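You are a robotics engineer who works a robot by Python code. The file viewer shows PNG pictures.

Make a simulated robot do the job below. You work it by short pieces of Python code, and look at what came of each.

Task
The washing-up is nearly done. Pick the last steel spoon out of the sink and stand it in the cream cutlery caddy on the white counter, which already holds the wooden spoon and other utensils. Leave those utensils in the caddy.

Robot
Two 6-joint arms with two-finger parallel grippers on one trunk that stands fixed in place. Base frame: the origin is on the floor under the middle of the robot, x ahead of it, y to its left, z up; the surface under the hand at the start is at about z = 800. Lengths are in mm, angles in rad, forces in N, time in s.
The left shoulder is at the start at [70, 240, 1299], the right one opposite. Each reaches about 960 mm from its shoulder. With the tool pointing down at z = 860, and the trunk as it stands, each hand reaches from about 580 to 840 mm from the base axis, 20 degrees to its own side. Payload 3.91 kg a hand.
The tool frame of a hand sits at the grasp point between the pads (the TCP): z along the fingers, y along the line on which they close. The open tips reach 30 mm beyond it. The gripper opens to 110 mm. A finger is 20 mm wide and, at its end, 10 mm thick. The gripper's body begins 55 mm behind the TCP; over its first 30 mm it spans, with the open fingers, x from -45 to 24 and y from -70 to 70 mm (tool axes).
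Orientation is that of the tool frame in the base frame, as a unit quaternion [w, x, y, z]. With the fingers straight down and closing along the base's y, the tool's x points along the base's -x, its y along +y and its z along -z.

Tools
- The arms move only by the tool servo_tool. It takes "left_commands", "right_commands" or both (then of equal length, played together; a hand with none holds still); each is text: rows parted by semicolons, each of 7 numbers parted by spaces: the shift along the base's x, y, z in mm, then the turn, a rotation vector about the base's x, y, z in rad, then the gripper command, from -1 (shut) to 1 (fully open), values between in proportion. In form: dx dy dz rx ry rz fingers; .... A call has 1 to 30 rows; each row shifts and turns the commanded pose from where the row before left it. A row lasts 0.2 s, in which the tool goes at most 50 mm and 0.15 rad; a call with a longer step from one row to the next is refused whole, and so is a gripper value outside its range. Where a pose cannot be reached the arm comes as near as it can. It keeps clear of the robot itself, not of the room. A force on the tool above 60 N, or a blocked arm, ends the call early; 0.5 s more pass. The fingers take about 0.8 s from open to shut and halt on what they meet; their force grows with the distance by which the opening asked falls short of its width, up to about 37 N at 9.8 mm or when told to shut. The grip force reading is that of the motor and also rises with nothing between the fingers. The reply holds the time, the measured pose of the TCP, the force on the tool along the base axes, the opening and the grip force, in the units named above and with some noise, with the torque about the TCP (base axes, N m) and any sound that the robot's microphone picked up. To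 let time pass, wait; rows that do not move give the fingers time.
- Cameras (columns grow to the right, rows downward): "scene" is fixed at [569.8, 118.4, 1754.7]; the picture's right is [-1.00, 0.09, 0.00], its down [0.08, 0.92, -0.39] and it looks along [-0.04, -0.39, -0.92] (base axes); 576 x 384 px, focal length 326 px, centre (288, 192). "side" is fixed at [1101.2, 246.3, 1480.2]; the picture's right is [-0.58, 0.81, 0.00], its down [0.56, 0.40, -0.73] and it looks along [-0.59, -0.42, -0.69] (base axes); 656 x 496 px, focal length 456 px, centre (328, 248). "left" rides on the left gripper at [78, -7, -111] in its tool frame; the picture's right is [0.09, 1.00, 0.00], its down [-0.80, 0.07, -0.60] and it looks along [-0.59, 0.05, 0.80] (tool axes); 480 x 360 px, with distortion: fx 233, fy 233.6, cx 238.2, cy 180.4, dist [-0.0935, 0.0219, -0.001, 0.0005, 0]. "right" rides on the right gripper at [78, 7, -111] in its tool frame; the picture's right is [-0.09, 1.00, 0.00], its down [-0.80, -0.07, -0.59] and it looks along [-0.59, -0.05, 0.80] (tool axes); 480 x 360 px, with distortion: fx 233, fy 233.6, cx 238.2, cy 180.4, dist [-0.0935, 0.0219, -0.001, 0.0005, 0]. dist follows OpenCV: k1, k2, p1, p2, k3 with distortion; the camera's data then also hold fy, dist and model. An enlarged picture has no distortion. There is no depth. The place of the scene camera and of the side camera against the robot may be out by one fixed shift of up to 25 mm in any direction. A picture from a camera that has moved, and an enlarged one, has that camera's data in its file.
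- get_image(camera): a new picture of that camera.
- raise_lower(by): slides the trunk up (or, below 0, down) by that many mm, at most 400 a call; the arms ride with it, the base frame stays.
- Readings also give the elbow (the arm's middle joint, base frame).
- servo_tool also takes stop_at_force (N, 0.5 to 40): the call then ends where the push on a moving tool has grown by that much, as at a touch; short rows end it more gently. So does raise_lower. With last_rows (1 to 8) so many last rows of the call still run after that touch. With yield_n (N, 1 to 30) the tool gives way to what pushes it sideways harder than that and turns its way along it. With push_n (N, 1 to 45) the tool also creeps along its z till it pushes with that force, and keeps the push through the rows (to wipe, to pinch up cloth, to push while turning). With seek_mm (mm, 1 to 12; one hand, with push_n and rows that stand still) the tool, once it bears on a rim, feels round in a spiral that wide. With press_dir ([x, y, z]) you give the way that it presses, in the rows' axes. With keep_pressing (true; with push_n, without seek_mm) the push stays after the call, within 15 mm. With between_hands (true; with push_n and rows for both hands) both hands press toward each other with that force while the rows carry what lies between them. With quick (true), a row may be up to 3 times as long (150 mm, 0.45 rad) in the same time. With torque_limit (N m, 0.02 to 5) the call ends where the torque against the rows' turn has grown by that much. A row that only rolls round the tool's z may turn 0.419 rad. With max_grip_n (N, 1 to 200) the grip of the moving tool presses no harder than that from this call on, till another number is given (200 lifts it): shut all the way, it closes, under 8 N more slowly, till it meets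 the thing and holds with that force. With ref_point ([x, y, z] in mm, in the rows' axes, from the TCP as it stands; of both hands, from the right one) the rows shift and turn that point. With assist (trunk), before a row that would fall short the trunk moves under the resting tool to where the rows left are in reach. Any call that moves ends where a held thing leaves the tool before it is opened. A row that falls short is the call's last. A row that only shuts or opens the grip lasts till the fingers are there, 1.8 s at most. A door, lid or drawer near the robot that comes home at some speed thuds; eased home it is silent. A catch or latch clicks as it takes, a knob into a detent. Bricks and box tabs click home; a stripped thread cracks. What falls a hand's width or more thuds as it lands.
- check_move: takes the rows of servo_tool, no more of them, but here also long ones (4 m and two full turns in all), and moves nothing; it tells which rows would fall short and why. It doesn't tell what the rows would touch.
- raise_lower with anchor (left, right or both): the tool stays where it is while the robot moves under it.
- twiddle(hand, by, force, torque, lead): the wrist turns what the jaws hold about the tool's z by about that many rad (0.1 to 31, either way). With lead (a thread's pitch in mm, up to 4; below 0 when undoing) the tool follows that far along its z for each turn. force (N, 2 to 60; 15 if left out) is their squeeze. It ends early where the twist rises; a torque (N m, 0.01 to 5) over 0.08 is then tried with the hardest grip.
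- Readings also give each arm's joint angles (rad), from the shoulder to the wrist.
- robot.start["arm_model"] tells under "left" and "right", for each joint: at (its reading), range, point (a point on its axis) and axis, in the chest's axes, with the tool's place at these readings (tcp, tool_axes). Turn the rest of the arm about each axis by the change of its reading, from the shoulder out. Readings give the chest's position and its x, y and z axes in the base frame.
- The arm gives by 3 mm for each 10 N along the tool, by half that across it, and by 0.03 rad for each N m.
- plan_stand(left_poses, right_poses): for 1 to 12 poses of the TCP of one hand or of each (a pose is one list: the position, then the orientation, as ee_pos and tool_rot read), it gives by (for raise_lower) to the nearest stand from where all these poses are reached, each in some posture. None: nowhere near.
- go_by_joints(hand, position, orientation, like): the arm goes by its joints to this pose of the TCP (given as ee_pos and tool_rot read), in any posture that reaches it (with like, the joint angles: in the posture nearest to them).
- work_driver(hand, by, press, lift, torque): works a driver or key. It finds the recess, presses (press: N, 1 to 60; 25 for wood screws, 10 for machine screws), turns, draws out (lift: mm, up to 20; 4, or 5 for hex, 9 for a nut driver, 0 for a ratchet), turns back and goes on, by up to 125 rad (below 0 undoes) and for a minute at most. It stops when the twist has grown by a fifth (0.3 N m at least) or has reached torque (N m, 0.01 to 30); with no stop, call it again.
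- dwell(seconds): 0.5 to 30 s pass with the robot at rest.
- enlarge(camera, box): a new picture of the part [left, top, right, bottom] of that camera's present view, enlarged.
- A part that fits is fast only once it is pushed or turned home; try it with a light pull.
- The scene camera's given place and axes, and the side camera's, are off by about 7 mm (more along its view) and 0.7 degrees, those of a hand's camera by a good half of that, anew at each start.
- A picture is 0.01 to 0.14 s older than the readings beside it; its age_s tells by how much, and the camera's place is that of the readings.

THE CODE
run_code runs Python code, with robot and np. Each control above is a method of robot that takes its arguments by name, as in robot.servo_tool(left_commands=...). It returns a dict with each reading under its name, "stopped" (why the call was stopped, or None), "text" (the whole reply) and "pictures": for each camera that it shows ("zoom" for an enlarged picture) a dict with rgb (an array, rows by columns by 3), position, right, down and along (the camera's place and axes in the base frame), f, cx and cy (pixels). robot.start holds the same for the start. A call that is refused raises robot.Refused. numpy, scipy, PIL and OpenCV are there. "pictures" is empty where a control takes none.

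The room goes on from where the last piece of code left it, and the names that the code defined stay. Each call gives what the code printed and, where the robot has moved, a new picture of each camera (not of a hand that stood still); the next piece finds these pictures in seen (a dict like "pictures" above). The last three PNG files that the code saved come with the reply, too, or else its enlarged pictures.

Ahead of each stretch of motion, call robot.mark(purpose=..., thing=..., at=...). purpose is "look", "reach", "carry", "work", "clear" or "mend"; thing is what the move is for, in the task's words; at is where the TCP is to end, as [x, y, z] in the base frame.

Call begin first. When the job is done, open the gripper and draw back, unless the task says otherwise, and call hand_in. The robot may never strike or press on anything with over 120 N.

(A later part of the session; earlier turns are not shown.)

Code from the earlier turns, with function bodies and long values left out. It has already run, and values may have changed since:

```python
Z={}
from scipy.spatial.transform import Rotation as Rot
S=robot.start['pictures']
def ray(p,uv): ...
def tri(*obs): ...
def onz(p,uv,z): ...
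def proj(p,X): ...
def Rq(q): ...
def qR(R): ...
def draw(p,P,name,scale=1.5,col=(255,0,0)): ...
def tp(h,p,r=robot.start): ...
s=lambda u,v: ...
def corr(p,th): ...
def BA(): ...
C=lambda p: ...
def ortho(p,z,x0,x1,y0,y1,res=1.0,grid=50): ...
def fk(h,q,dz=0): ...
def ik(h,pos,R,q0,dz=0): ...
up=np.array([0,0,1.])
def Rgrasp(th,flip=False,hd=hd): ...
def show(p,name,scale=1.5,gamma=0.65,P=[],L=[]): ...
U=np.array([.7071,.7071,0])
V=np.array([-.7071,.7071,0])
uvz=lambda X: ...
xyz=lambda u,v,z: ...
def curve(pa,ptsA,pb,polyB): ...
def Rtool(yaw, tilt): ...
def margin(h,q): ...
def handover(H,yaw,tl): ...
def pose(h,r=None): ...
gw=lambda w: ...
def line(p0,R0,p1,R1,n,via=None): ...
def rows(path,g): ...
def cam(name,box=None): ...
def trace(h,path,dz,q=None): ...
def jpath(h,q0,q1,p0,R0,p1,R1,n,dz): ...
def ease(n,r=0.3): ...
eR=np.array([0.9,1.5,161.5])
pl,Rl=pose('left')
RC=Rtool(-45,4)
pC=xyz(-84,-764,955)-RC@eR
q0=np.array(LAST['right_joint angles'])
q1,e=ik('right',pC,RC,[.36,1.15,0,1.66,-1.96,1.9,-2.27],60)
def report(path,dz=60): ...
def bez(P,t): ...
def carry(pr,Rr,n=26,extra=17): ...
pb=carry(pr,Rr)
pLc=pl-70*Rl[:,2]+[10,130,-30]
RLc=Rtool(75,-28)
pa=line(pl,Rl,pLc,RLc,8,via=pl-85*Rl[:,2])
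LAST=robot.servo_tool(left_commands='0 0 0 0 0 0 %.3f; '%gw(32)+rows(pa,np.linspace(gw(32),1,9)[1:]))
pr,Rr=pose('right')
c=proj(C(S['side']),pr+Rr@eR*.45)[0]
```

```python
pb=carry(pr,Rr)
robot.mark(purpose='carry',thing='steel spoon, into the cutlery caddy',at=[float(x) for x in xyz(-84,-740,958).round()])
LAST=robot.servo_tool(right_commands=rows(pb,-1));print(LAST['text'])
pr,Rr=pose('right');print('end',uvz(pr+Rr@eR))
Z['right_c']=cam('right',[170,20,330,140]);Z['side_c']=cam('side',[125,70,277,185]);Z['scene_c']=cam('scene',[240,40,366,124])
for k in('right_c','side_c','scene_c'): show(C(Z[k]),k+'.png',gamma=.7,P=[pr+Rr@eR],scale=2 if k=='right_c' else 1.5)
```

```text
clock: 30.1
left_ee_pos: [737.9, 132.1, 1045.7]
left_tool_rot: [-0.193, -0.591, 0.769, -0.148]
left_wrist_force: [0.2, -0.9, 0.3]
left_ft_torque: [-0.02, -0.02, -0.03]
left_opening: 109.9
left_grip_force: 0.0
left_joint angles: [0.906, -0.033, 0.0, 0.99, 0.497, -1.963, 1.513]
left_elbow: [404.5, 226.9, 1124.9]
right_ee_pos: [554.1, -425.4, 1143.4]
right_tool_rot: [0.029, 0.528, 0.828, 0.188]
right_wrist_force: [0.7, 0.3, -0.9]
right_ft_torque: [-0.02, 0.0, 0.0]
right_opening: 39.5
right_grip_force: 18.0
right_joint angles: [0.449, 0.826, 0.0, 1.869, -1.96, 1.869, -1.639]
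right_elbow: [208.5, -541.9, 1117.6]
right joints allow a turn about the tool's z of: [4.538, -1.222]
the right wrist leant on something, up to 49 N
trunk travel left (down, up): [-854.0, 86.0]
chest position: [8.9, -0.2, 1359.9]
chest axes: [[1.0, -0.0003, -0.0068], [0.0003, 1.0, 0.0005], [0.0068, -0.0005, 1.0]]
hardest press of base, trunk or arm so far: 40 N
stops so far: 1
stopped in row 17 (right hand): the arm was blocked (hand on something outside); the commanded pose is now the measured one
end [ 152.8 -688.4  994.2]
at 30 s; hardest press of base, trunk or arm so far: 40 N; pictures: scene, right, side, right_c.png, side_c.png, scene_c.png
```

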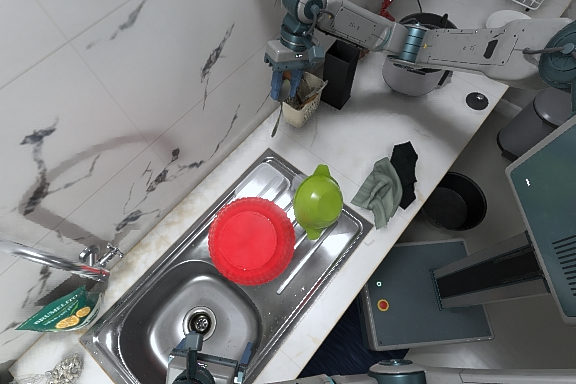

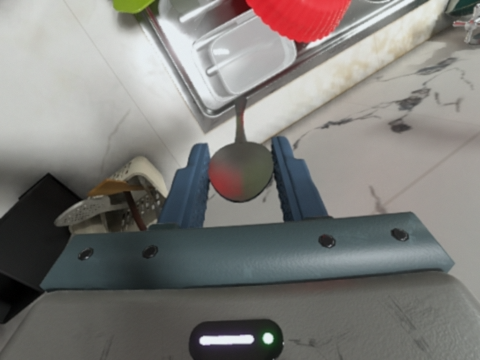

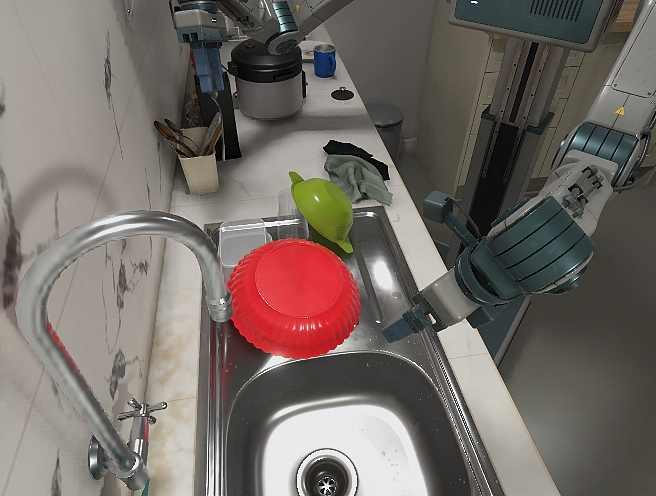

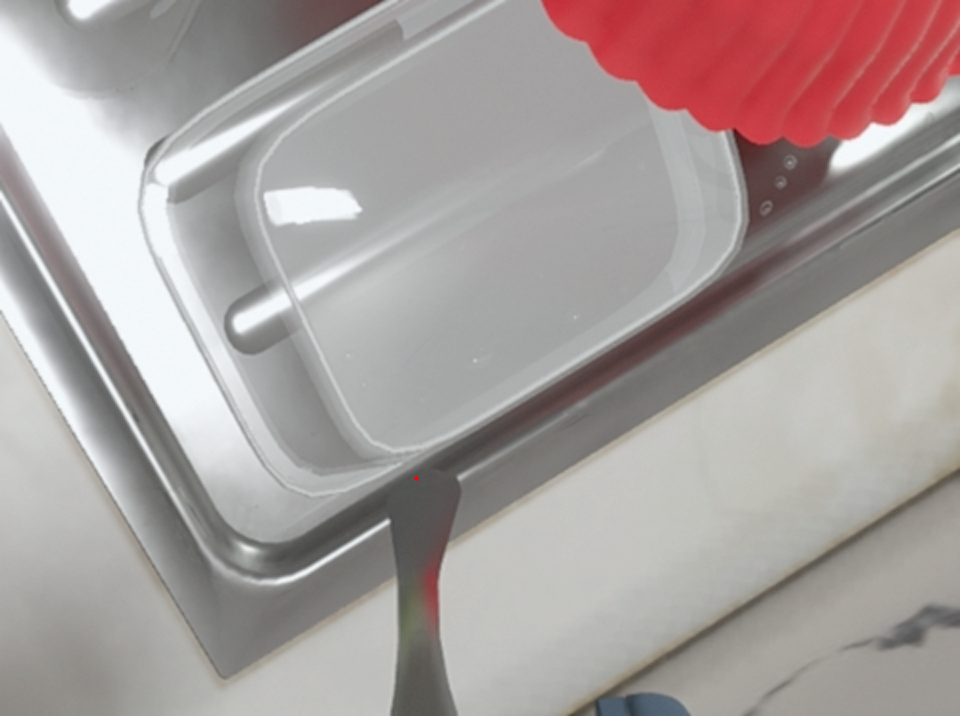

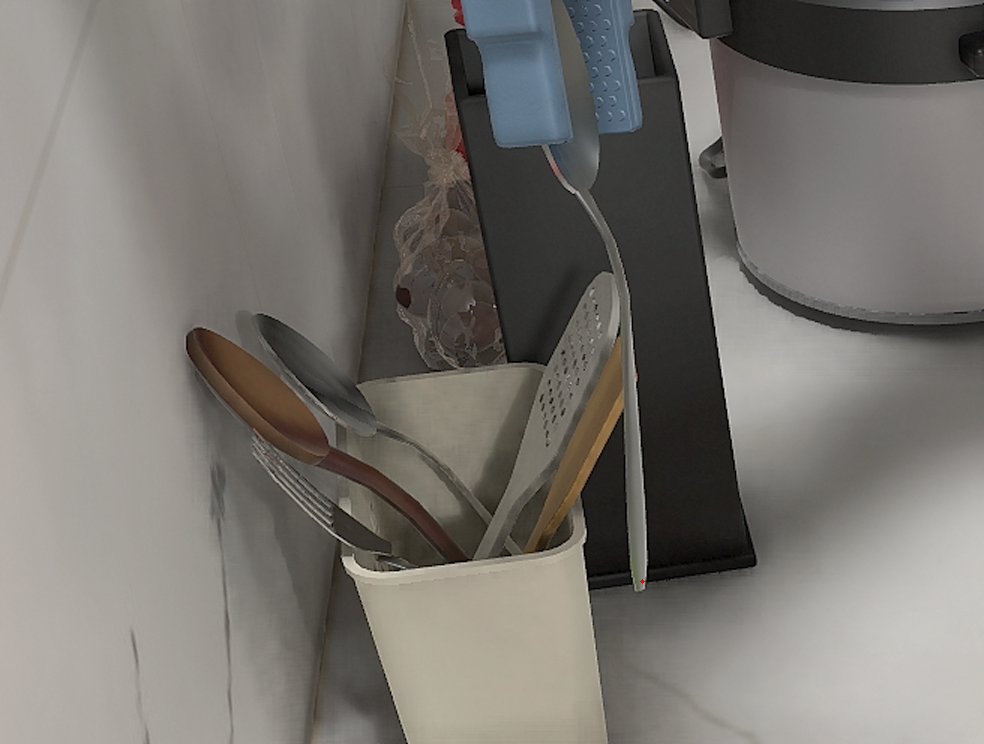

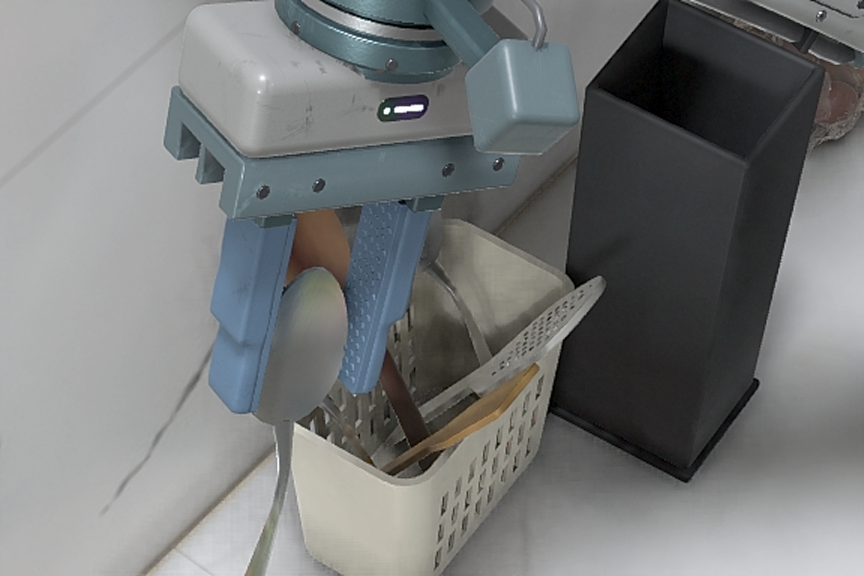

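```python
q=np.array(LAST['right_joint angles']);p,R,P=fk('right',q,60);print(p,P.round(),uvz(P[5]),'wrist from tcp',(pr-190*Rr[:,2]).round(),uvz(pr-190*Rr[:,2]))
for i in range(12,27): print(i,uvz(pb[i][0]-190*pb[i][1][:,2]))
print('earlier wrist',uvz(np.array([391,-451,1307.])))
Z['scene_top']=cam('scene',[150,0,420,180]);Z['side_top']=cam('side',[0,0,330,250]);Z['right_all']=cam('right')
for k in('scene_top','side_top','right_all'): show(C(Z[k]),k+'.png',gamma=.7)
```

```text
[ 546.78110808 -422.99016981 1146.08404527] [[  70. -165. 1359.]
 [  70. -239. 1359.]
 [ 107. -329. 1284.]
 [ 209. -540. 1117.]
 [ 309. -529. 1176.]
 [ 499. -476. 1322.]
 [ 513. -461. 1271.]] [  15.8 -689.6 1322. ] wrist from tcp [ 507. -479. 1320.] [  20.2 -697.2 1319.7]
12 [  93.9 -668.8 1306.5]
13 [  68.7 -675.3 1313.7]
14 [  44.8 -682.3 1319.9]
15 [  22.5 -689.7 1324.8]
16 [   1.9 -697.4 1328.5]
17 [ -16.8 -705.3 1330.9]
18 [ -33.3 -713.2 1331.8]
19 [ -47.8 -720.6 1331.1]
20 [ -59.7 -727.3 1328.7]
21 [ -69.  -732.6 1325.1]
22 [ -75.8 -736.3 1320.6]
23 [ -80.4 -738.6 1316.1]
24 [ -83.4 -739.8 1312.2]
25 [ -85.  -740.3 1309.6]
26 [ -85.5 -740.4 1308.7]
earlier wrist [ -42.4 -595.4 1307. ]
at 30 s; hardest press of base, trunk or arm so far: 40 N; pictures: scene_top.png, side_top.png, right_all.png
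```

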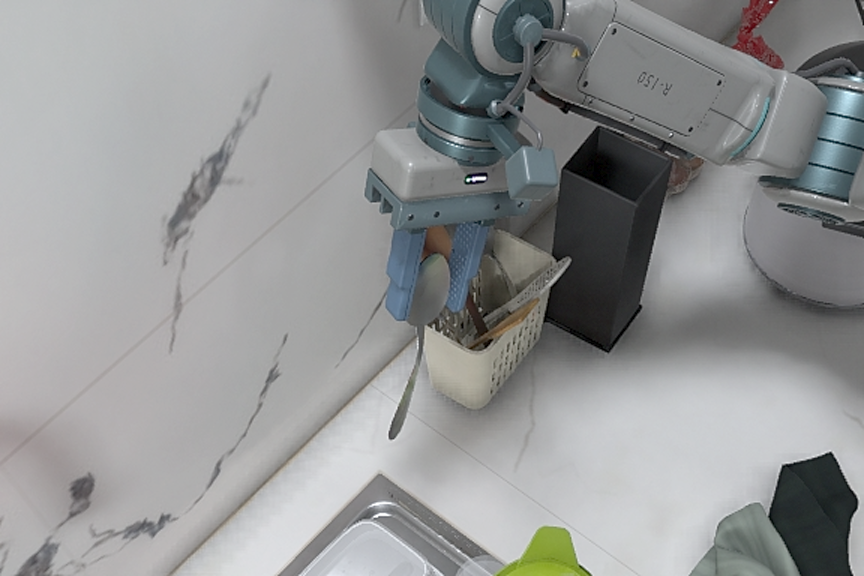

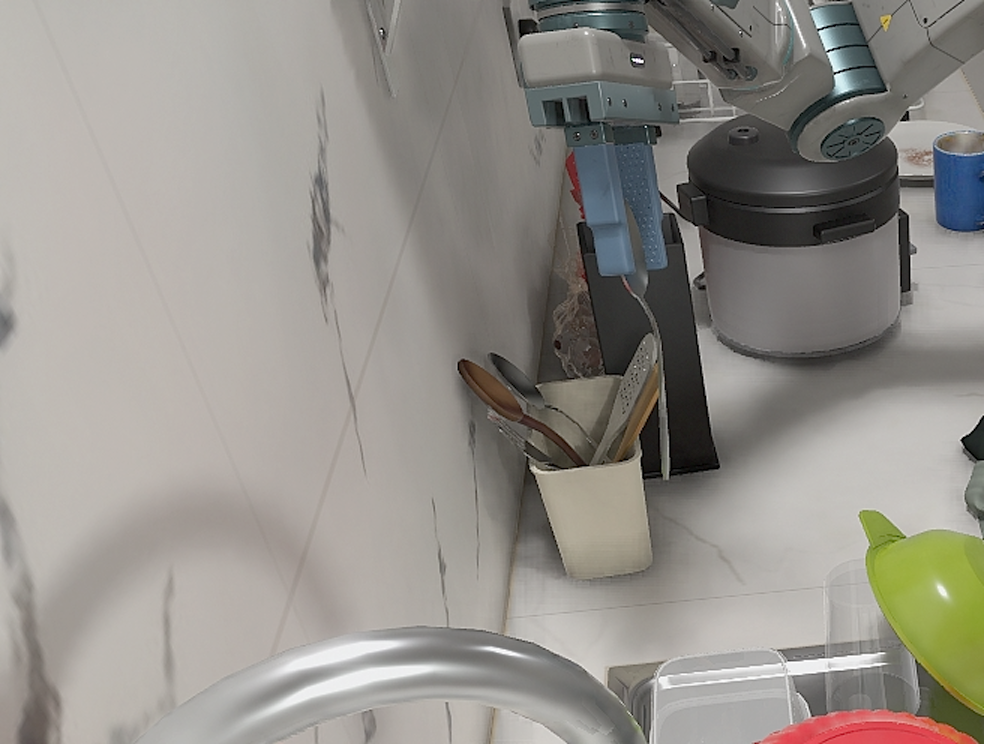

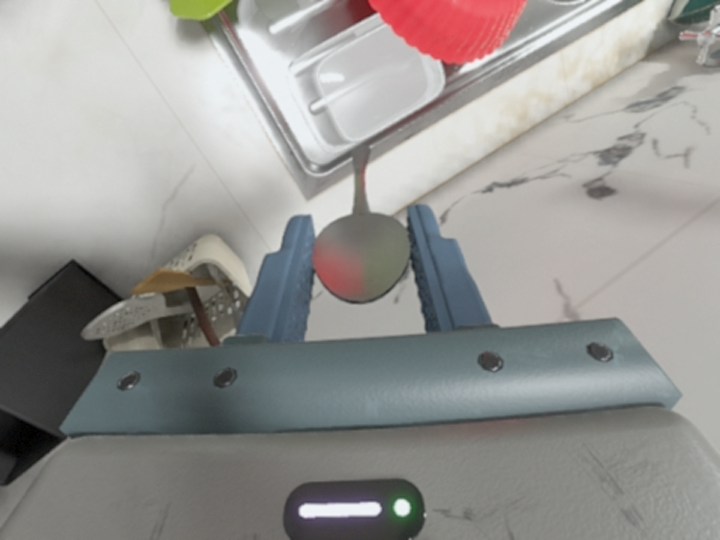

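```python
Z['side_br']=cam('side',[90,0,190,76]);Z['scene_br']=cam('scene',[250,0,346,64])
show(C(Z['side_br']),'a.png',gamma=1.0);show(C(Z['scene_br']),'b.png',gamma=.8)
def onv(p,uv,v):
    o,d=ray(p,uv);return uvz(o+d*(v-o@V)/(d@V))
print('bracket foot',onv(C(S['side']),(131,32),-849))
print('thing at scene top',onv(C(Z['scene_blk']),s(118,28),-849))
print('socket',onv(C(S['side']),(175,28),-849))
for u_ in (150,200,230,260,290,320,350): print('scene top edge',u_,[onv(C(S['scene']),(u_,0),v).tolist() for v in(-849,-750,-650)])
```

```text
bracket foot [ -78.7 -849.  1171.7]
thing at scene top [ -84.8 -849.  1166.1]
socket [-716.7 -849.   986.2]
scene top edge 150 [[253.6, -849.0, 1381.0], [299.9, -750.0, 1453.1], [346.6, -650.0, 1526.1]]
scene top edge 200 [[156.2, -849.0, 1325.3], [221.1, -750.0, 1408.1], [286.7, -650.0, 1491.8]]
scene top edge 230 [[83.0, -849.0, 1283.5], [161.9, -750.0, 1374.4], [241.6, -650.0, 1466.1]]
scene top edge 260 [[-5.5, -849.0, 1233.0], [90.4, -750.0, 1333.5], [187.2, -650.0, 1435.0]]
scene top edge 290 [[-114.6, -849.0, 1170.7], [2.2, -750.0, 1283.1], [120.1, -650.0, 1396.7]]
scene top edge 320 [[-252.4, -849.0, 1092.0], [-109.3, -750.0, 1219.5], [35.3, -650.0, 1348.3]]
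scene top edge 350 [[-432.0, -849.0, 989.5], [-254.5, -750.0, 1136.6], [-75.3, -650.0, 1285.1]]
at 30 s; hardest press of base, trunk or arm so far: 40 N; pictures: a.png, b.png
```

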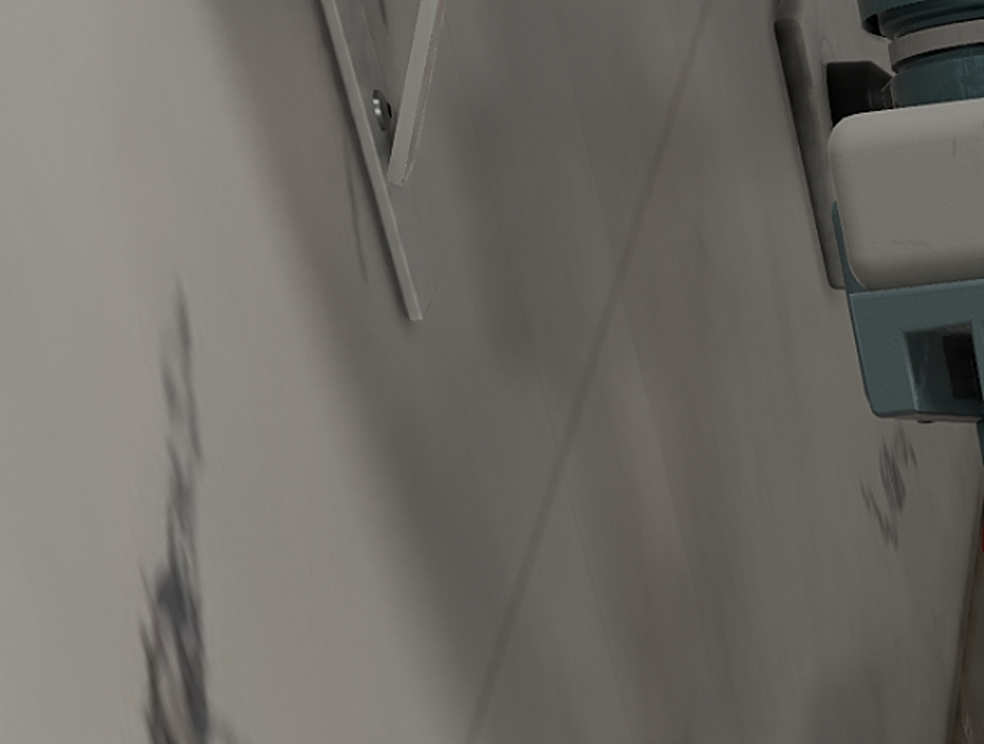

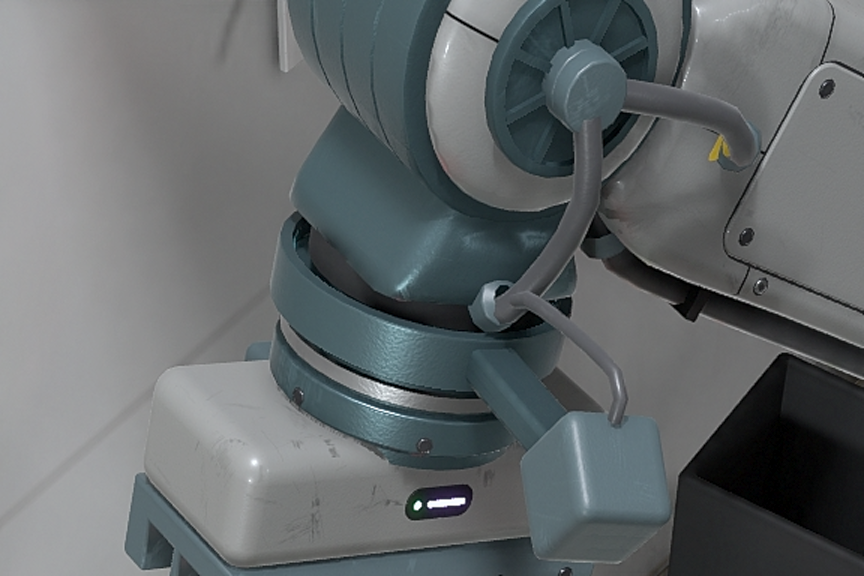

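```python
def onu(p,uv,u):
    o,d=ray(p,uv);return uvz(o+d*(u-o@U)/(d@U))
b=C(Z['side_br']);print('strut',onu(b,s(400,182),-80),onu(b,s(432,0),-80))
a=C(Z['scene_cad2'])
for z in(803,806,810): print('spat end',z,uvz(onz(a,s(340,470),z)),uvz(onz(a,s(336,466),z)),uvz(onz(a,s(345,478),z)))
Z['right_c2']=cam('right',[45,140,181,242])
Z['scene_c3']=cam('scene',[280,85,328,117])
show(C(Z['right_c2']),'a.png',gamma=.7,scale=2,L=[[xyz(-95,-800,805),xyz(-95,-706,965)],[xyz(-66.5,-802,918),xyz(-66.5,-787,901),xyz(-67,-770,870),xyz(-67,-759,850)]])
show(C(Z['scene_c3']),'b.png',gamma=.6,scale=1.7,L=[[xyz(-95,-800,805),xyz(-95,-706,965)]])
show(C(Z['side_cad2']),'c.png',gamma=.6,L=[[xyz(-95,-800,805),xyz(-95,-706,965)]])
```

```text
strut [ -80.  -843.  1196.6] [ -80.  -827.4 1229.9]
spat end 803 [ -91.5 -802.4  803. ] [ -92.  -804.5  803. ] [ -90.1 -799.2  803. ]
spat end 806 [ -89.7 -800.9  806. ] [ -90.1 -803.   806. ] [ -88.3 -797.7  806. ]
spat end 810 [ -87.3 -799.   810. ] [ -87.7 -801.   810. ] [ -85.8 -795.7  810. ]
at 30 s; hardest press of base, trunk or arm so far: 40 N; pictures: a.png, b.png, c.png
```

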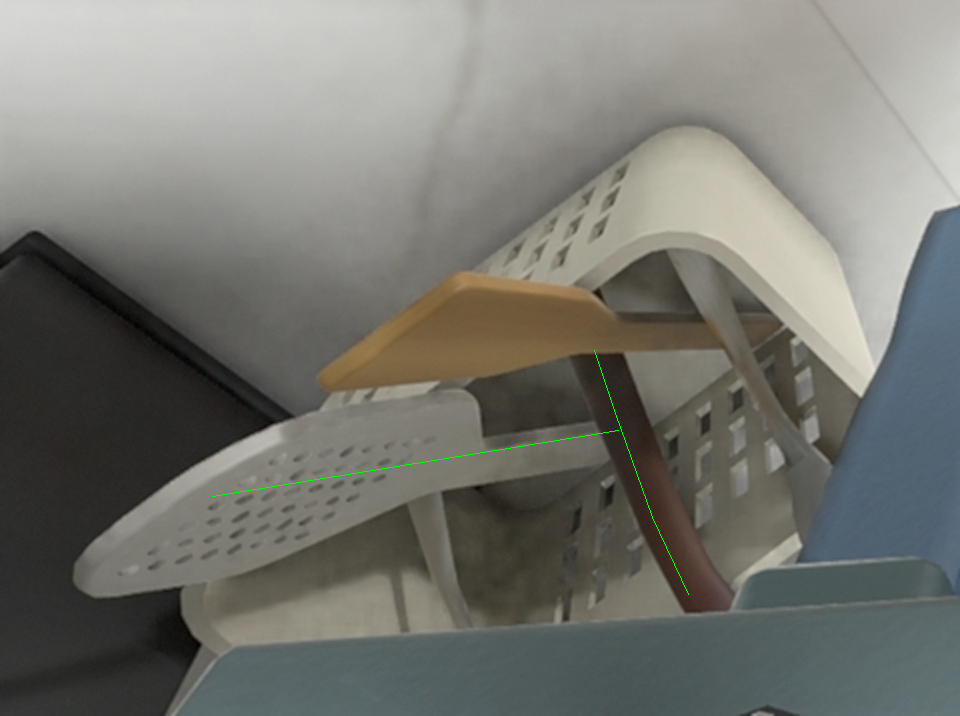

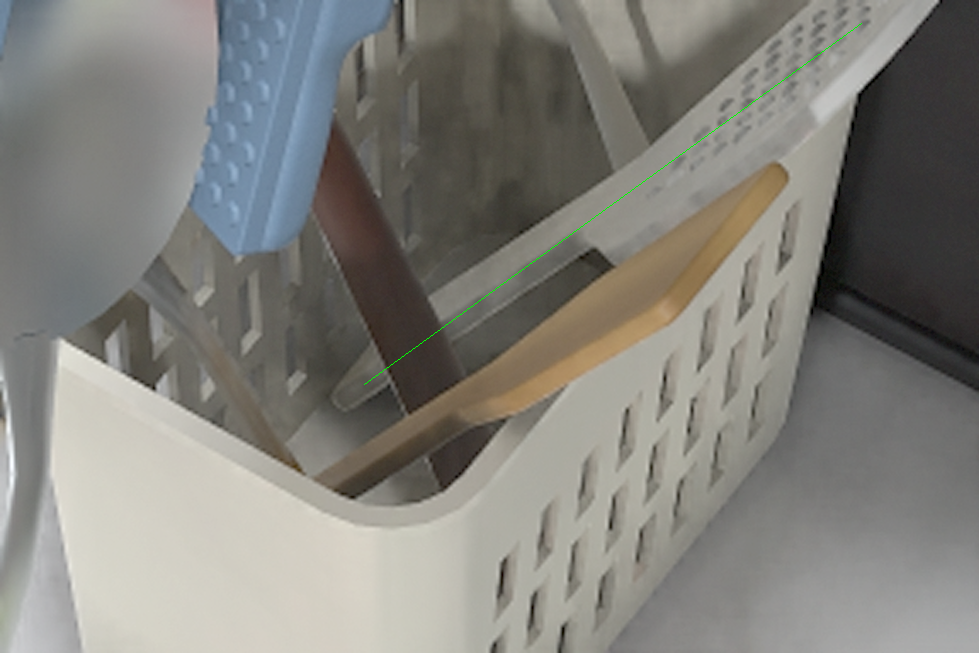

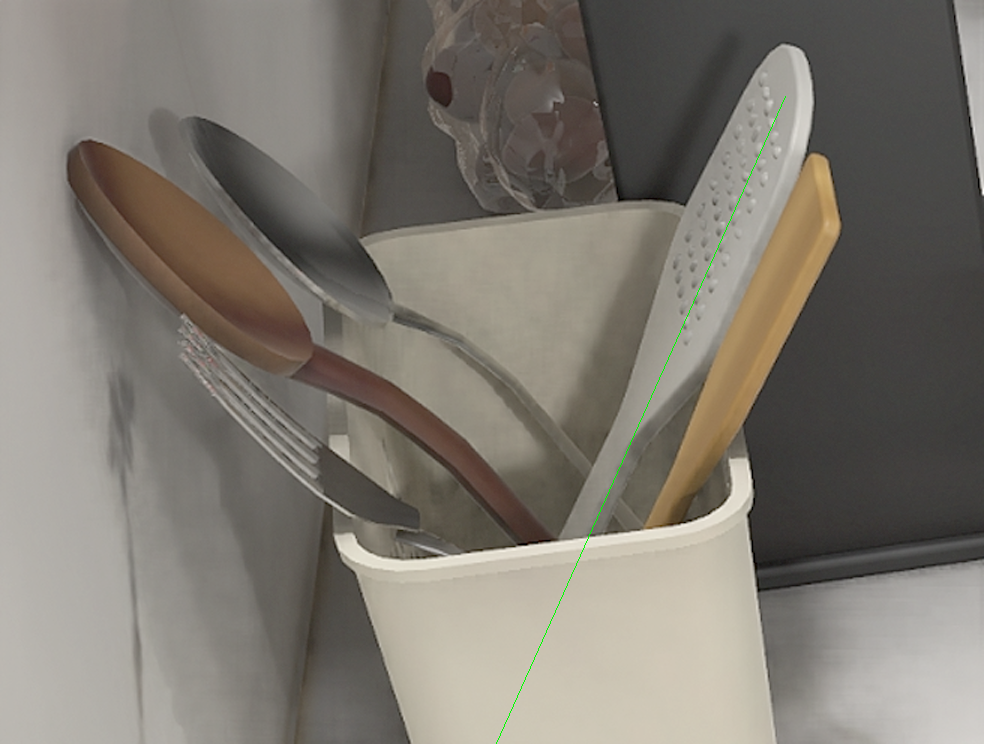

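```python
s2=lambda u,v,k:((u+.5)/k-.5,(v+.5)/k-.5)
print('spat base corner',uvz(tri((C(Z['right_c2']),s2(484,437,2)),(C(Z['scene_c3']),s2(592,247,1.7)),(C(Z['side_cad2']),s(650,442)))[0]))
pr,Rr=pose('right')
X,e=tri((C(Z['right_c']),s2(424,467,2)),(C(Z['side_c']),s(640,591)));print('handle end in tool',Rr.T@(X-pr),e)
eR=np.array([1.0,2.5,164.])
def Rlean(front,side,yaw=4):
    z=-(np.tan(np.radians(front))*V+np.tan(np.radians(side))*U+up);z/=np.linalg.norm(z)
    x=np.cos(np.radians(yaw))*V-np.sin(np.radians(yaw))*U;x=x-z*(x@z);x/=np.linalg.norm(x)
    return np.stack([x,np.cross(z,x),z],1)
def approach(n=18):
    e0=pr+Rr@eR
    ctl=[e0,xyz(125,-735,925),xyz(-60,-762,965),xyz(-96,-766,912)]
    rv=[np.zeros(3)]+[Rot.from_matrix(R@Rr.T).as_rotvec() for R in(Rlean(20,-12,-12),Rlean(32,14),Rlean(23,11))]
    o=[]
    for t in ease(n):
        R=Rot.from_rotvec(bez(rv,t)).as_matrix()@Rr;o.append((bez(ctl,t)-R@eR,R))
    return o
def report2(path):
    q=np.array(LAST['right_joint angles'])
    for p,R in path:
        q,e=ik('right',p,R,q,60);P=fk('right',q,60)[2]
        print(q.round(2),round(e,1),'end',uvz(p+R@eR).round(),'wrist',uvz(p-190*R[:,2]).round(),'corner',uvz(p+R@[24,-58,-55]).round(),'elb',P[3].round())
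pb=approach();report2(pb)
RF=Rlean(21,3.5);pF=xyz(-102,-799,803)-RF@eR
pc=line(*pb[-1],pF,RF,8);print();report2(pc)
print(robot.check_move(right_commands=rows(pb,-1)+'; '+rows(pc,-1))['text'])
```

```text
spat base corner [ -87.5 -748.7  888.4]
handle end in tool [  1.52812974   3.51881559 164.10195842] [0.7, 0.7]
[ 0.47  0.8   0.    1.84 -1.98  1.89 -1.66] 0.0 end [ 155. -689.  992.] wrist [  20. -697. 1320.] corner [  27. -651. 1178.] elb [ 217. -534. 1114.]
[ 0.46  0.8   0.    1.85 -2.    1.89 -1.66] 0.0 end [ 154. -690.  990.] wrist [  21. -695. 1318.] corner [  28. -651. 1176.] elb [ 216. -533. 1112.]
[ 0.45  0.79  0.    1.86 -2.05  1.89 -1.68] 0.0 end [ 150. -694.  985.] wrist [  24. -688. 1315.] corner [  28. -649. 1172.] elb [ 215. -530. 1108.]
[ 0.44  0.78  0.    1.89 -2.11  1.9  -1.71] 0.0 end [ 144. -700.  977.] wrist [  28. -678. 1311.] corner [  26. -646. 1165.] elb [ 213. -526. 1102.]
[ 0.42  0.76  0.    1.92 -2.2   1.92 -1.75] 0.0 end [ 132. -708.  969.] wrist [  32. -667. 1306.] corner [  23. -644. 1159.] elb [ 210. -521. 1096.]
[ 0.4   0.74  0.    1.95 -2.29  1.95 -1.81] 0.0 end [ 117. -716.  962.] wrist [  35. -655. 1301.] corner [  17. -642. 1153.] elb [ 206. -517. 1089.]
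[ 0.38  0.74  0.    1.98 -2.38  1.98 -1.88] 0.0 end [  98. -724.  956.] wrist [  36. -644. 1296.] corner [   8. -641. 1149.] elb [ 201. -514. 1084.]
[ 0.35  0.74  0.    2.01 -2.45  2.   -1.94] 0.0 end [  77. -731.  952.] wrist [  35. -635. 1290.] corner [  -2. -640. 1146.] elb [ 195. -514. 1081.]
[ 0.32  0.75  0.    2.03 -2.51  2.01 -2.01] 0.5 end [  55. -737.  949.] wrist [  33. -627. 1285.] corner [ -14. -641. 1144.] elb [ 185. -517. 1080.]
[ 0.29  0.77  0.    2.05 -2.56  2.01 -2.07] 1.2 end [  32. -743.  947.] wrist [  28. -620. 1279.] corner [ -28. -641. 1142.] elb [ 173. -524. 1082.]
[ 0.25  0.79  0.    2.07 -2.6   2.01 -2.12] 0.7 end [   9. -748.  945.] wrist [  22. -615. 1272.] corner [ -42. -642. 1140.] elb [ 162. -531. 1085.]
[ 0.22  0.82  0.    2.08 -2.62  2.   -2.16] 0.0 end [ -14. -753.  942.] wrist [  14. -612. 1266.] corner [ -56. -644. 1138.] elb [ 149. -540. 1091.]
[ 0.17  0.87  0.    2.09 -2.62  1.98 -2.18] 0.0 end [ -35. -757.  939.] wrist [   5. -610. 1259.] corner [ -71. -646. 1136.] elb [ 135. -552. 1101.]
[ 0.13  0.92  0.    2.09 -2.6   1.95 -2.19] 0.0 end [ -55. -760.  935.] wrist [  -5. -611. 1253.] corner [ -84. -649. 1133.] elb [ 122. -564. 1114.]
[ 0.08  0.97  0.    2.09 -2.57  1.91 -2.18] 0.0 end [ -71. -763.  930.] wrist [ -15. -614. 1246.] corner [ -97. -653. 1129.] elb [ 110. -577. 1129.]
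[ 0.05  1.01  0.    2.07 -2.54  1.87 -2.17] 0.0 end [ -83. -764.  924.] wrist [ -23. -620. 1241.] corner [-107. -657. 1124.] elb [ 101. -587. 1143.]
[ 0.02  1.05  0.    2.06 -2.5   1.83 -2.16] 0.0 end [ -91. -765.  918.] wrist [ -30. -625. 1237.] corner [-114. -661. 1120.] elb [  95. -594. 1155.]
[ 0.01  1.07  0.    2.05 -2.48  1.81 -2.15] 0.0 end [ -95. -766.  914.] wrist [ -34. -629. 1235.] corner [-118. -664. 1116.] elb [  92. -598. 1161.]
[ 0.    1.07  0.    2.04 -2.47  1.8  -2.15] 0.0 end [ -96. -766.  912.] wrist [ -36. -631. 1234.] corner [-120. -665. 1115.] elb [  91. -599. 1164.]

[ 0.    1.07  0.    2.04 -2.47  1.8  -2.15] 0.0 end [ -96. -766.  912.] wrist [ -36. -631. 1234.] corner [-120. -665. 1115.] elb [  91. -599. 1164.]
[-0.01  1.08  0.    2.03 -2.47  1.77 -2.15] 0.0 end [ -96. -768.  906.] wrist [ -38. -633. 1229.] corner [-121. -667. 1110.] elb [  89. -600. 1165.]
[-0.04  1.08  0.    2.01 -2.46  1.71 -2.14] 0.0 end [ -97. -772.  892.] wrist [ -45. -639. 1216.] corner [-126. -672. 1095.] elb [  83. -601. 1166.]
[-0.07  1.09  0.    1.97 -2.46  1.65 -2.14] 0.0 end [ -98. -777.  874.] wrist [ -52. -645. 1200.] corner [-131. -678. 1078.] elb [  77. -601. 1167.]
[-0.1   1.08  0.    1.94 -2.46  1.58 -2.15] 0.0 end [ -99. -782.  857.] wrist [ -60. -652. 1184.] corner [-136. -684. 1060.] elb [  72. -601. 1165.]
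[-0.11  1.07  0.    1.9  -2.46  1.52 -2.16] 0.0 end [-100. -788.  840.] wrist [ -68. -659. 1168.] corner [-141. -690. 1042.] elb [  68. -599. 1162.]
[-0.13  1.06  0.    1.86 -2.46  1.47 -2.18] 0.0 end [-101. -793.  823.] wrist [ -75. -666. 1152.] corner [-146. -696. 1025.] elb [  64. -596. 1157.]
[-0.14  1.05  0.    1.82 -2.46  1.42 -2.2 ] 0.0 end [-102. -797.  808.] wrist [ -82. -671. 1139.] corner [-150. -701. 1010.] elb [  62. -594. 1153.]
[-0.14  1.04  0.    1.81 -2.46  1.4  -2.2 ] 0.0 end [-102. -799.  803.] wrist [ -84. -673. 1134.] corner [-152. -703. 1004.] elb [  61. -592. 1151.]
every row is in reach
at 30 s; hardest press of base, trunk or arm so far: 40 N; pictures: scene, side
```

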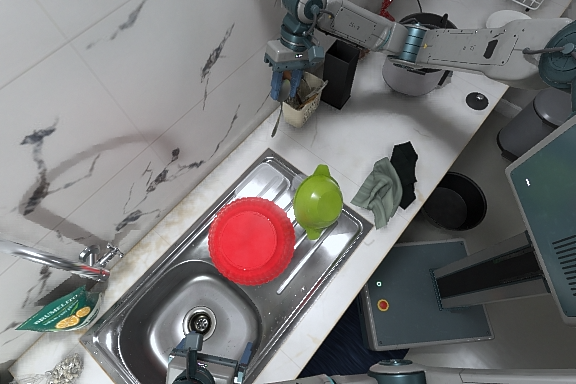

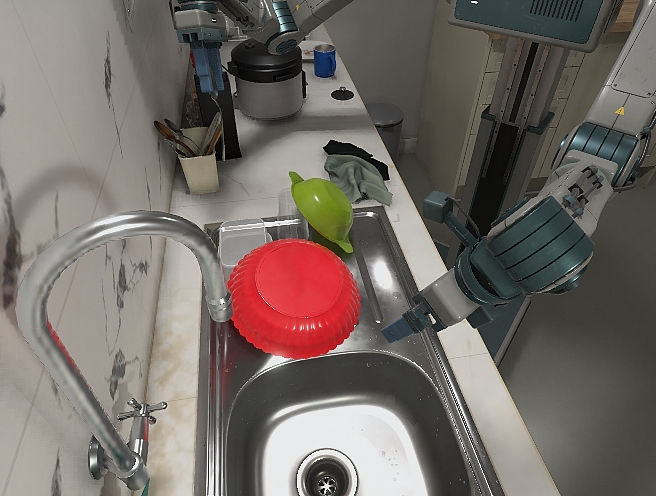

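```python
eR=np.array([1.3,3.0,164.])
def approach(n=18):
    e0=pr+Rr@eR
    ctl=[e0,xyz(145,-730,895),xyz(-55,-764,965),xyz(-96,-766,910)]
    rv=[np.zeros(3)]+[Rot.from_matrix(R@Rr.T).as_rotvec() for R in(Rlean(17,-16,-12),Rlean(29,10),Rlean(22,8))]
    o=[]
    for t in ease(n):
        R=Rot.from_rotvec(bez(rv,t)).as_matrix()@Rr;o.append((bez(ctl,t)-R@eR,R))
    return o
pb=approach();report2(pb)
print(robot.check_move(right_commands=rows(pb,-1))['text'])
```

```text
[ 0.47  0.8   0.    1.84 -1.98  1.89 -1.66] 0.0 end [ 155. -688.  992.] wrist [  20. -697. 1320.] corner [  27. -651. 1178.] elb [ 217. -534. 1114.]
[ 0.46  0.8   0.    1.84 -2.    1.88 -1.67] 0.0 end [ 155. -690.  990.] wrist [  21. -695. 1317.] corner [  28. -651. 1175.] elb [ 216. -533. 1112.]
[ 0.45  0.79  0.    1.86 -2.04  1.88 -1.68] 0.0 end [ 153. -693.  982.] wrist [  24. -690. 1311.] corner [  28. -650. 1168.] elb [ 213. -530. 1107.]
[ 0.42  0.78  0.    1.88 -2.1   1.87 -1.71] 0.0 end [ 148. -699.  971.] wrist [  27. -682. 1302.] corner [  27. -648. 1158.] elb [ 209. -526. 1101.]
[ 0.4   0.76  0.    1.9  -2.18  1.88 -1.76] 0.0 end [ 139. -706.  959.] wrist [  29. -672. 1294.] corner [  24. -647. 1147.] elb [ 204. -523. 1094.]
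[ 0.37  0.76  0.    1.93 -2.25  1.89 -1.81] 0.0 end [ 125. -714.  950.] wrist [  31. -662. 1287.] corner [  18. -646. 1140.] elb [ 198. -520. 1089.]
[ 0.35  0.76  0.    1.95 -2.32  1.9  -1.87] 0.0 end [ 108. -722.  943.] wrist [  30. -653. 1282.] corner [   9. -646. 1134.] elb [ 191. -520. 1085.]
[ 0.32  0.76  0.    1.98 -2.38  1.91 -1.92] 0.0 end [  87. -729.  939.] wrist [  28. -645. 1278.] corner [  -3. -646. 1132.] elb [ 184. -523. 1085.]
[ 0.3   0.78  0.    2.   -2.43  1.92 -1.98] 0.0 end [  65. -736.  936.] wrist [  24. -638. 1274.] corner [ -16. -647. 1131.] elb [ 174. -528. 1087.]
[ 0.26  0.81  0.    2.02 -2.46  1.93 -2.02] 0.0 end [  41. -742.  935.] wrist [  18. -632. 1271.] corner [ -30. -648. 1131.] elb [ 164. -536. 1091.]
[ 0.23  0.85  0.    2.04 -2.49  1.92 -2.06] 0.0 end [  17. -748.  935.] wrist [  10. -627. 1268.] corner [ -46. -649. 1131.] elb [ 151. -546. 1099.]
[ 0.19  0.89  0.    2.06 -2.49  1.91 -2.09] 0.0 end [  -7. -753.  934.] wrist [   1. -624. 1264.] corner [ -61. -651. 1132.] elb [ 138. -558. 1110.]
[ 0.14  0.95  0.    2.07 -2.49  1.88 -2.1 ] 0.0 end [ -30. -757.  933.] wrist [  -9. -622. 1260.] corner [ -77. -653. 1131.] elb [ 124. -572. 1125.]
[ 0.09  1.01  0.    2.08 -2.47  1.84 -2.1 ] 0.0 end [ -51. -760.  931.] wrist [ -20. -622. 1255.] corner [ -92. -656. 1130.] elb [ 109. -586. 1144.]
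[ 0.03  1.08  0.    2.07 -2.43  1.79 -2.09] 0.0 end [ -68. -763.  927.] wrist [ -30. -624. 1250.] corner [-106. -659. 1127.] elb [  97. -600. 1165.]
[-0.01  1.13  0.    2.06 -2.4   1.74 -2.08] 0.0 end [ -82. -765.  922.] wrist [ -40. -627. 1245.] corner [-117. -662. 1123.] elb [  88. -610. 1185.]
[-0.05  1.18  0.    2.05 -2.37  1.69 -2.07] 0.0 end [ -90. -766.  916.] wrist [ -47. -631. 1241.] corner [-125. -665. 1118.] elb [  82. -617. 1200.]
[-0.07  1.2   0.    2.04 -2.35  1.66 -2.06] 0.0 end [ -95. -766.  912.] wrist [ -52. -635. 1238.] corner [-129. -667. 1115.] elb [  80. -621. 1209.]
[-0.08  1.21  0.    2.04 -2.34  1.65 -2.05] 0.0 end [ -96. -766.  910.] wrist [ -53. -636. 1236.] corner [-130. -668. 1113.] elb [  79. -622. 1212.]
every row is in reach
at 30 s; hardest press of base, trunk or arm so far: 40 N; pictures: scene, side
```

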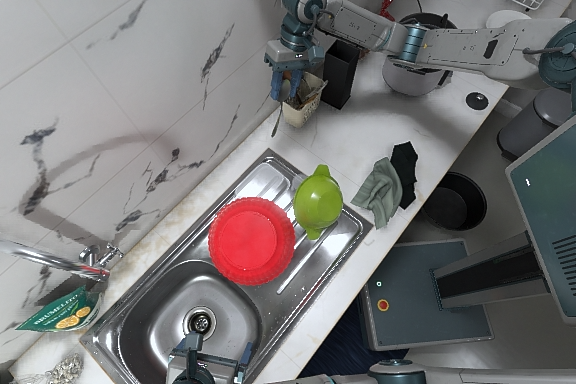

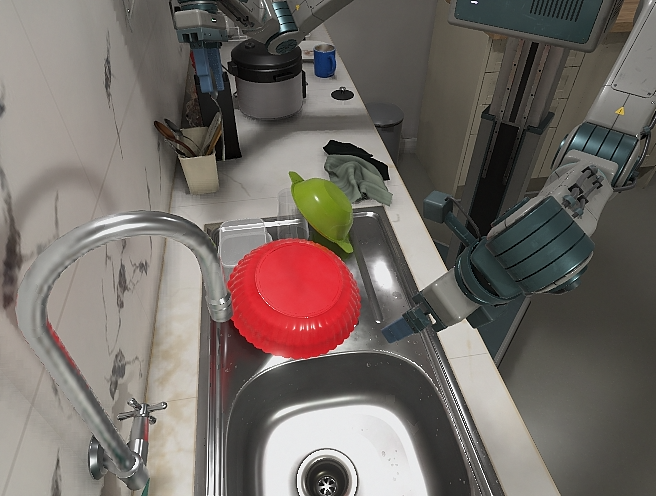

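```python
robot.mark(purpose='mend',thing='steel spoon, to the caddy by a lower path',at=[float(x) for x in pb[-1][0].round()])
LAST=robot.servo_tool(right_commands=rows(pb,-1));print(LAST['text'])
pr,Rr=pose('right');print('end',uvz(pr+Rr@eR))
def look(P=[],L=[]):
    Z['right_d']=cam('right',[170,40,330,160]);Z['side_d']=cam('side',[135,85,267,185]);Z['scene_d']=cam('scene',[260,55,362,123])
    for k in('right_d','side_d','scene_d'): show(C(Z[k]),k+'.png',gamma=.7,P=P,L=L,scale=2 if k=='right_d' else 1.5)
look([pr+Rr@eR],[[pr+Rr@eR,xyz(-102,-799,803)]])
```

```text
clock: 34.7
left_ee_pos: [734.5, 132.1, 1047.2]
left_tool_rot: [-0.192, -0.591, 0.769, -0.148]
left_wrist_force: [0.2, -0.3, 0.1]
left_ft_torque: [0.02, 0.0, -0.01]
left_opening: 109.9
left_grip_force: 0.1
left_joint angles: [0.911, -0.03, 0.0, 0.976, 0.499, -1.958, 1.51]
left_elbow: [404.7, 225.8, 1124.8]
right_ee_pos: [444.2, -554.7, 1064.0]
right_tool_rot: [0.143, 0.326, 0.924, -0.138]
right_wrist_force: [0.5, 0.1, 0.2]
right_ft_torque: [0.01, 0.0, 0.03]
right_opening: 39.5
right_grip_force: 17.2
right_joint angles: [-0.105, 1.244, 0.0, 2.058, -2.314, 1.618, -2.025]
right_elbow: [74.5, -628.2, 1228.4]
right joints allow a turn about the tool's z of: [4.887, -0.873]
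the right wrist leant on something, up to 18 N
trunk travel left (down, up): [-854.0, 86.0]
chest position: [4.2, -1.3, 1359.2]
chest axes: [[1.0, 0.0, -0.0031], [0.0, 1.0, 0.0016], [0.0031, -0.0016, 1.0]]
hardest press of base, trunk or arm so far: 40 N
stops so far: 1
end [ -95.5 -765.5  912. ]
at 35 s; hardest press of base, trunk or arm so far: 40 N; pictures: scene, right, side, right_d.png, side_d.png, scene_d.png
```

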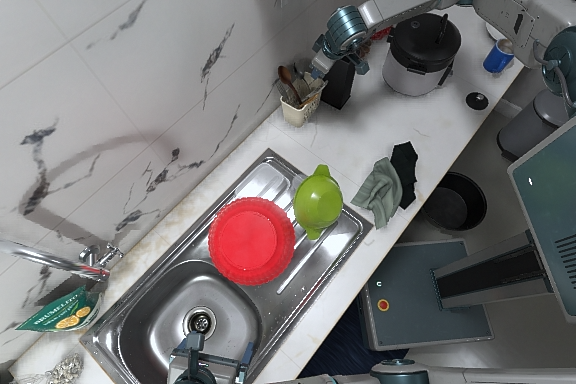

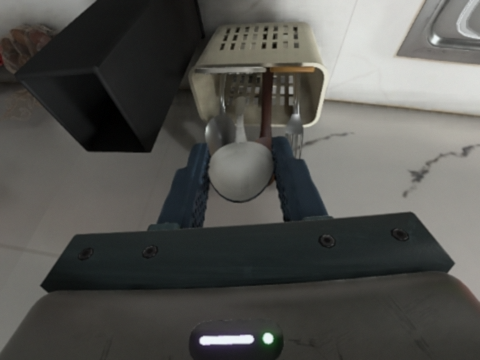

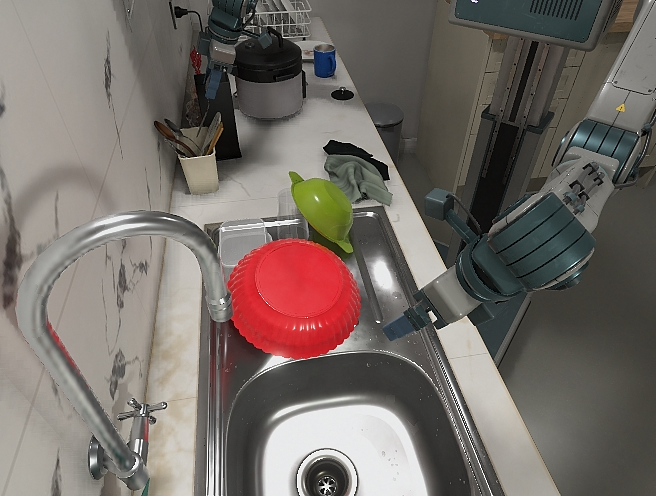

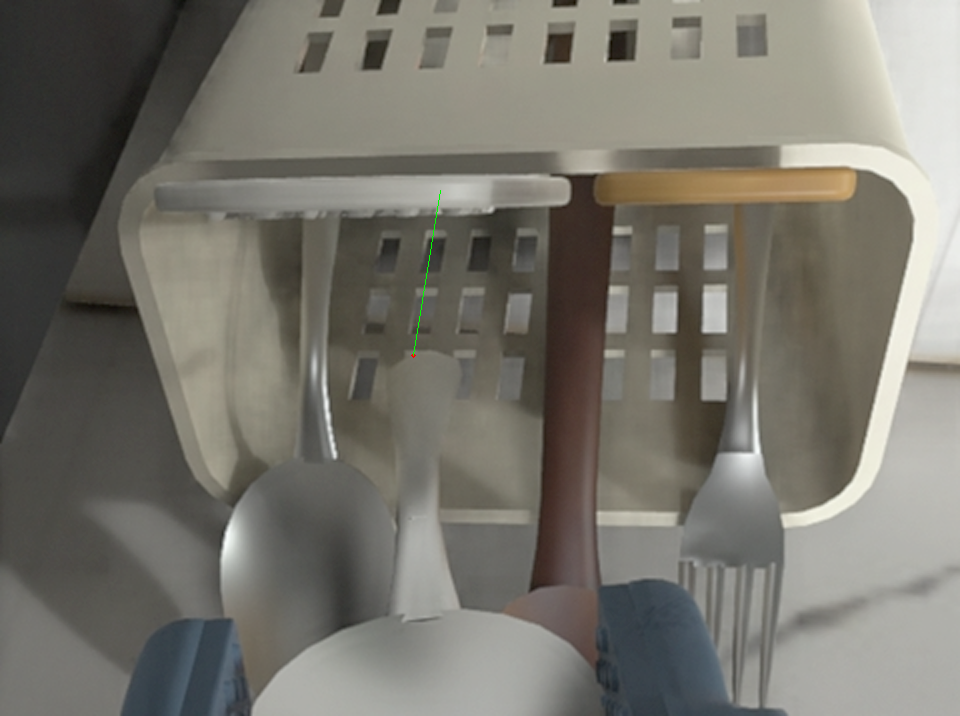

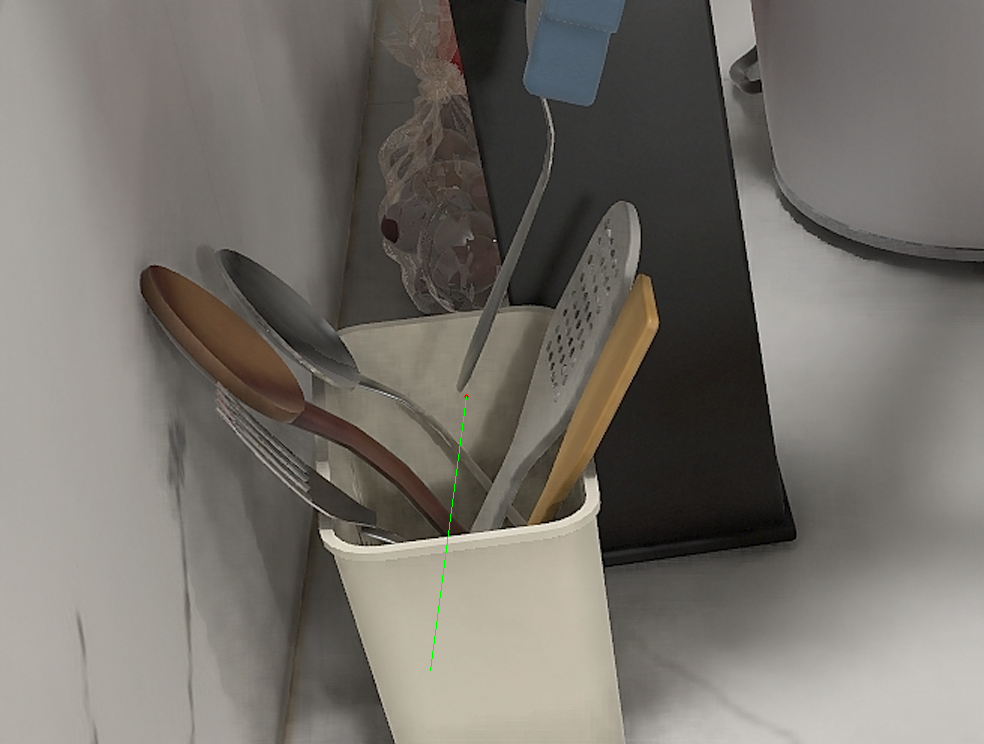

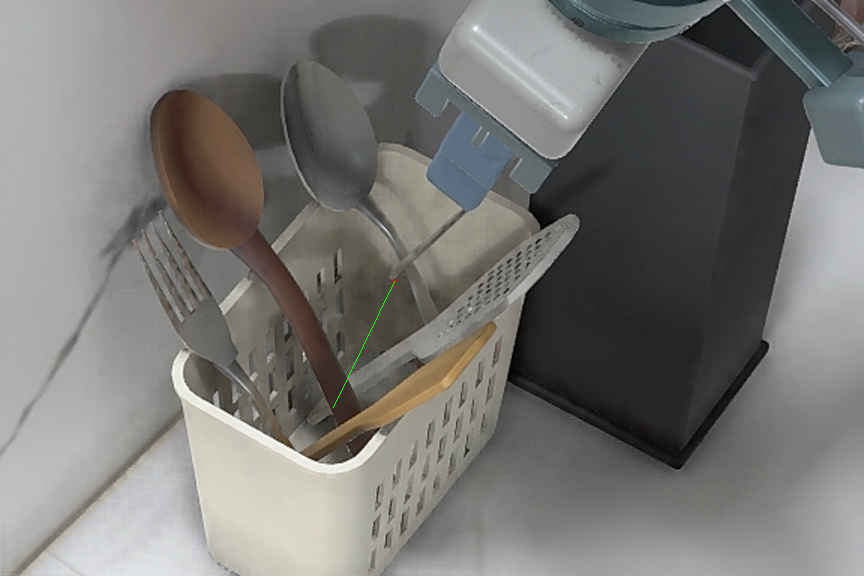

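```python
p=dict(seen['right']);p['cam']='right';p=C(p)
blk=[uvz(onz(p,(95,68),1018)),uvz(onz(p,(152,152),1018))];print('block edge',blk)
RF=Rlean(20.5,5);pF=xyz(-102,-797,800)-RF@eR
cor=[uvz(pF+RF@[x,-59,-55]) for x in(-24,24)];print('corners',cor,'tips',[uvz(pF+RF@[10,y,30]) for y in(-30,30)])
assert min(c[0] for c in cor)-max(b[0] for b in blk)>10
pc=line(pr,Rr,pF,RF,12)
robot.mark(purpose='carry',thing='steel spoon, into the cutlery caddy',at=[float(x) for x in pF.round()])
LAST=robot.servo_tool(right_commands=rows(pc,-1),stop_at_force=3);print(LAST['text'])
pr,Rr=pose('right');print('end',uvz(pr+Rr@eR))
look([pr+Rr@eR])
```

```text
block edge [array([-168.7, -666.2, 1018. ]), array([-157.6, -744.8, 1018. ])]
corners [array([-142.9, -748.5, 1020. ]), array([-147.9, -703.6, 1003.7])] tips [array([-124.7, -744.4,  925.9]), array([ -65.2, -740.2,  919.1])]
Traceback (most recent call last):
  File "code33", line 6, in <module>
    assert min(c[0] for c in cor)-max(b[0] for b in blk)>10
           ^^^^^^^^^^^^^^^^^^^^^^^^^^^^^^^^^^^^^^^^^^^^^^^^
AssertionError
at 35 s; hardest press of base, trunk or arm so far: 40 N; pictures: none, as the robot has not moved
```

```python
pc=line(pr,Rr,pF,RF,12)
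robot.mark(purpose='carry',thing='steel spoon, into the cutlery caddy',at=[float(x) for x in pF.round()])
LAST=robot.servo_tool(right_commands=rows(pc,-1),stop_at_force=3);print(LAST['text'])
pr,Rr=pose('right');print('end',uvz(pr+Rr@eR))
look([pr+Rr@eR])
```

```text
clock: 40.1
left_ee_pos: [734.4, 132.3, 1047.2]
left_tool_rot: [-0.192, -0.591, 0.769, -0.148]
left_wrist_force: [-0.1, -0.2, -0.8]
left_ft_torque: [-0.04, 0.02, 0.0]
left_opening: 109.9
left_grip_force: 0.1
left_joint angles: [0.911, -0.03, 0.0, 0.976, 0.499, -1.958, 1.51]
left_elbow: [404.7, 225.8, 1124.8]
right_ee_pos: [458.0, -586.9, 952.8]
right_tool_rot: [0.145, 0.336, 0.924, -0.114]
right_wrist_force: [-0.4, 0.7, -0.3]
right_ft_torque: [-0.02, 0.03, -0.04]
right_opening: 39.5
right_grip_force: 17.7
right_joint angles: [-0.124, 1.004, 0.0, 1.822, -2.501, 1.457, -2.217]
right_elbow: [59.4, -586.0, 1141.4]
right joints allow a turn about the tool's z of: [5.236, -0.698]
trunk travel left (down, up): [-854.0, 86.0]
chest position: [3.9, -1.0, 1359.2]
chest axes: [[1.0, 0.0, -0.0029], [0.0, 1.0, 0.0013], [0.0029, -0.0013, 1.0]]
hardest press of base, trunk or arm so far: 40 N
stops so far: 1
end [-101.8 -795.3  799.2]
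at 40 s; hardest press of base, trunk or arm so far: 40 N; pictures: scene, right, side, right_d.png, side_d.png, scene_d.png
```

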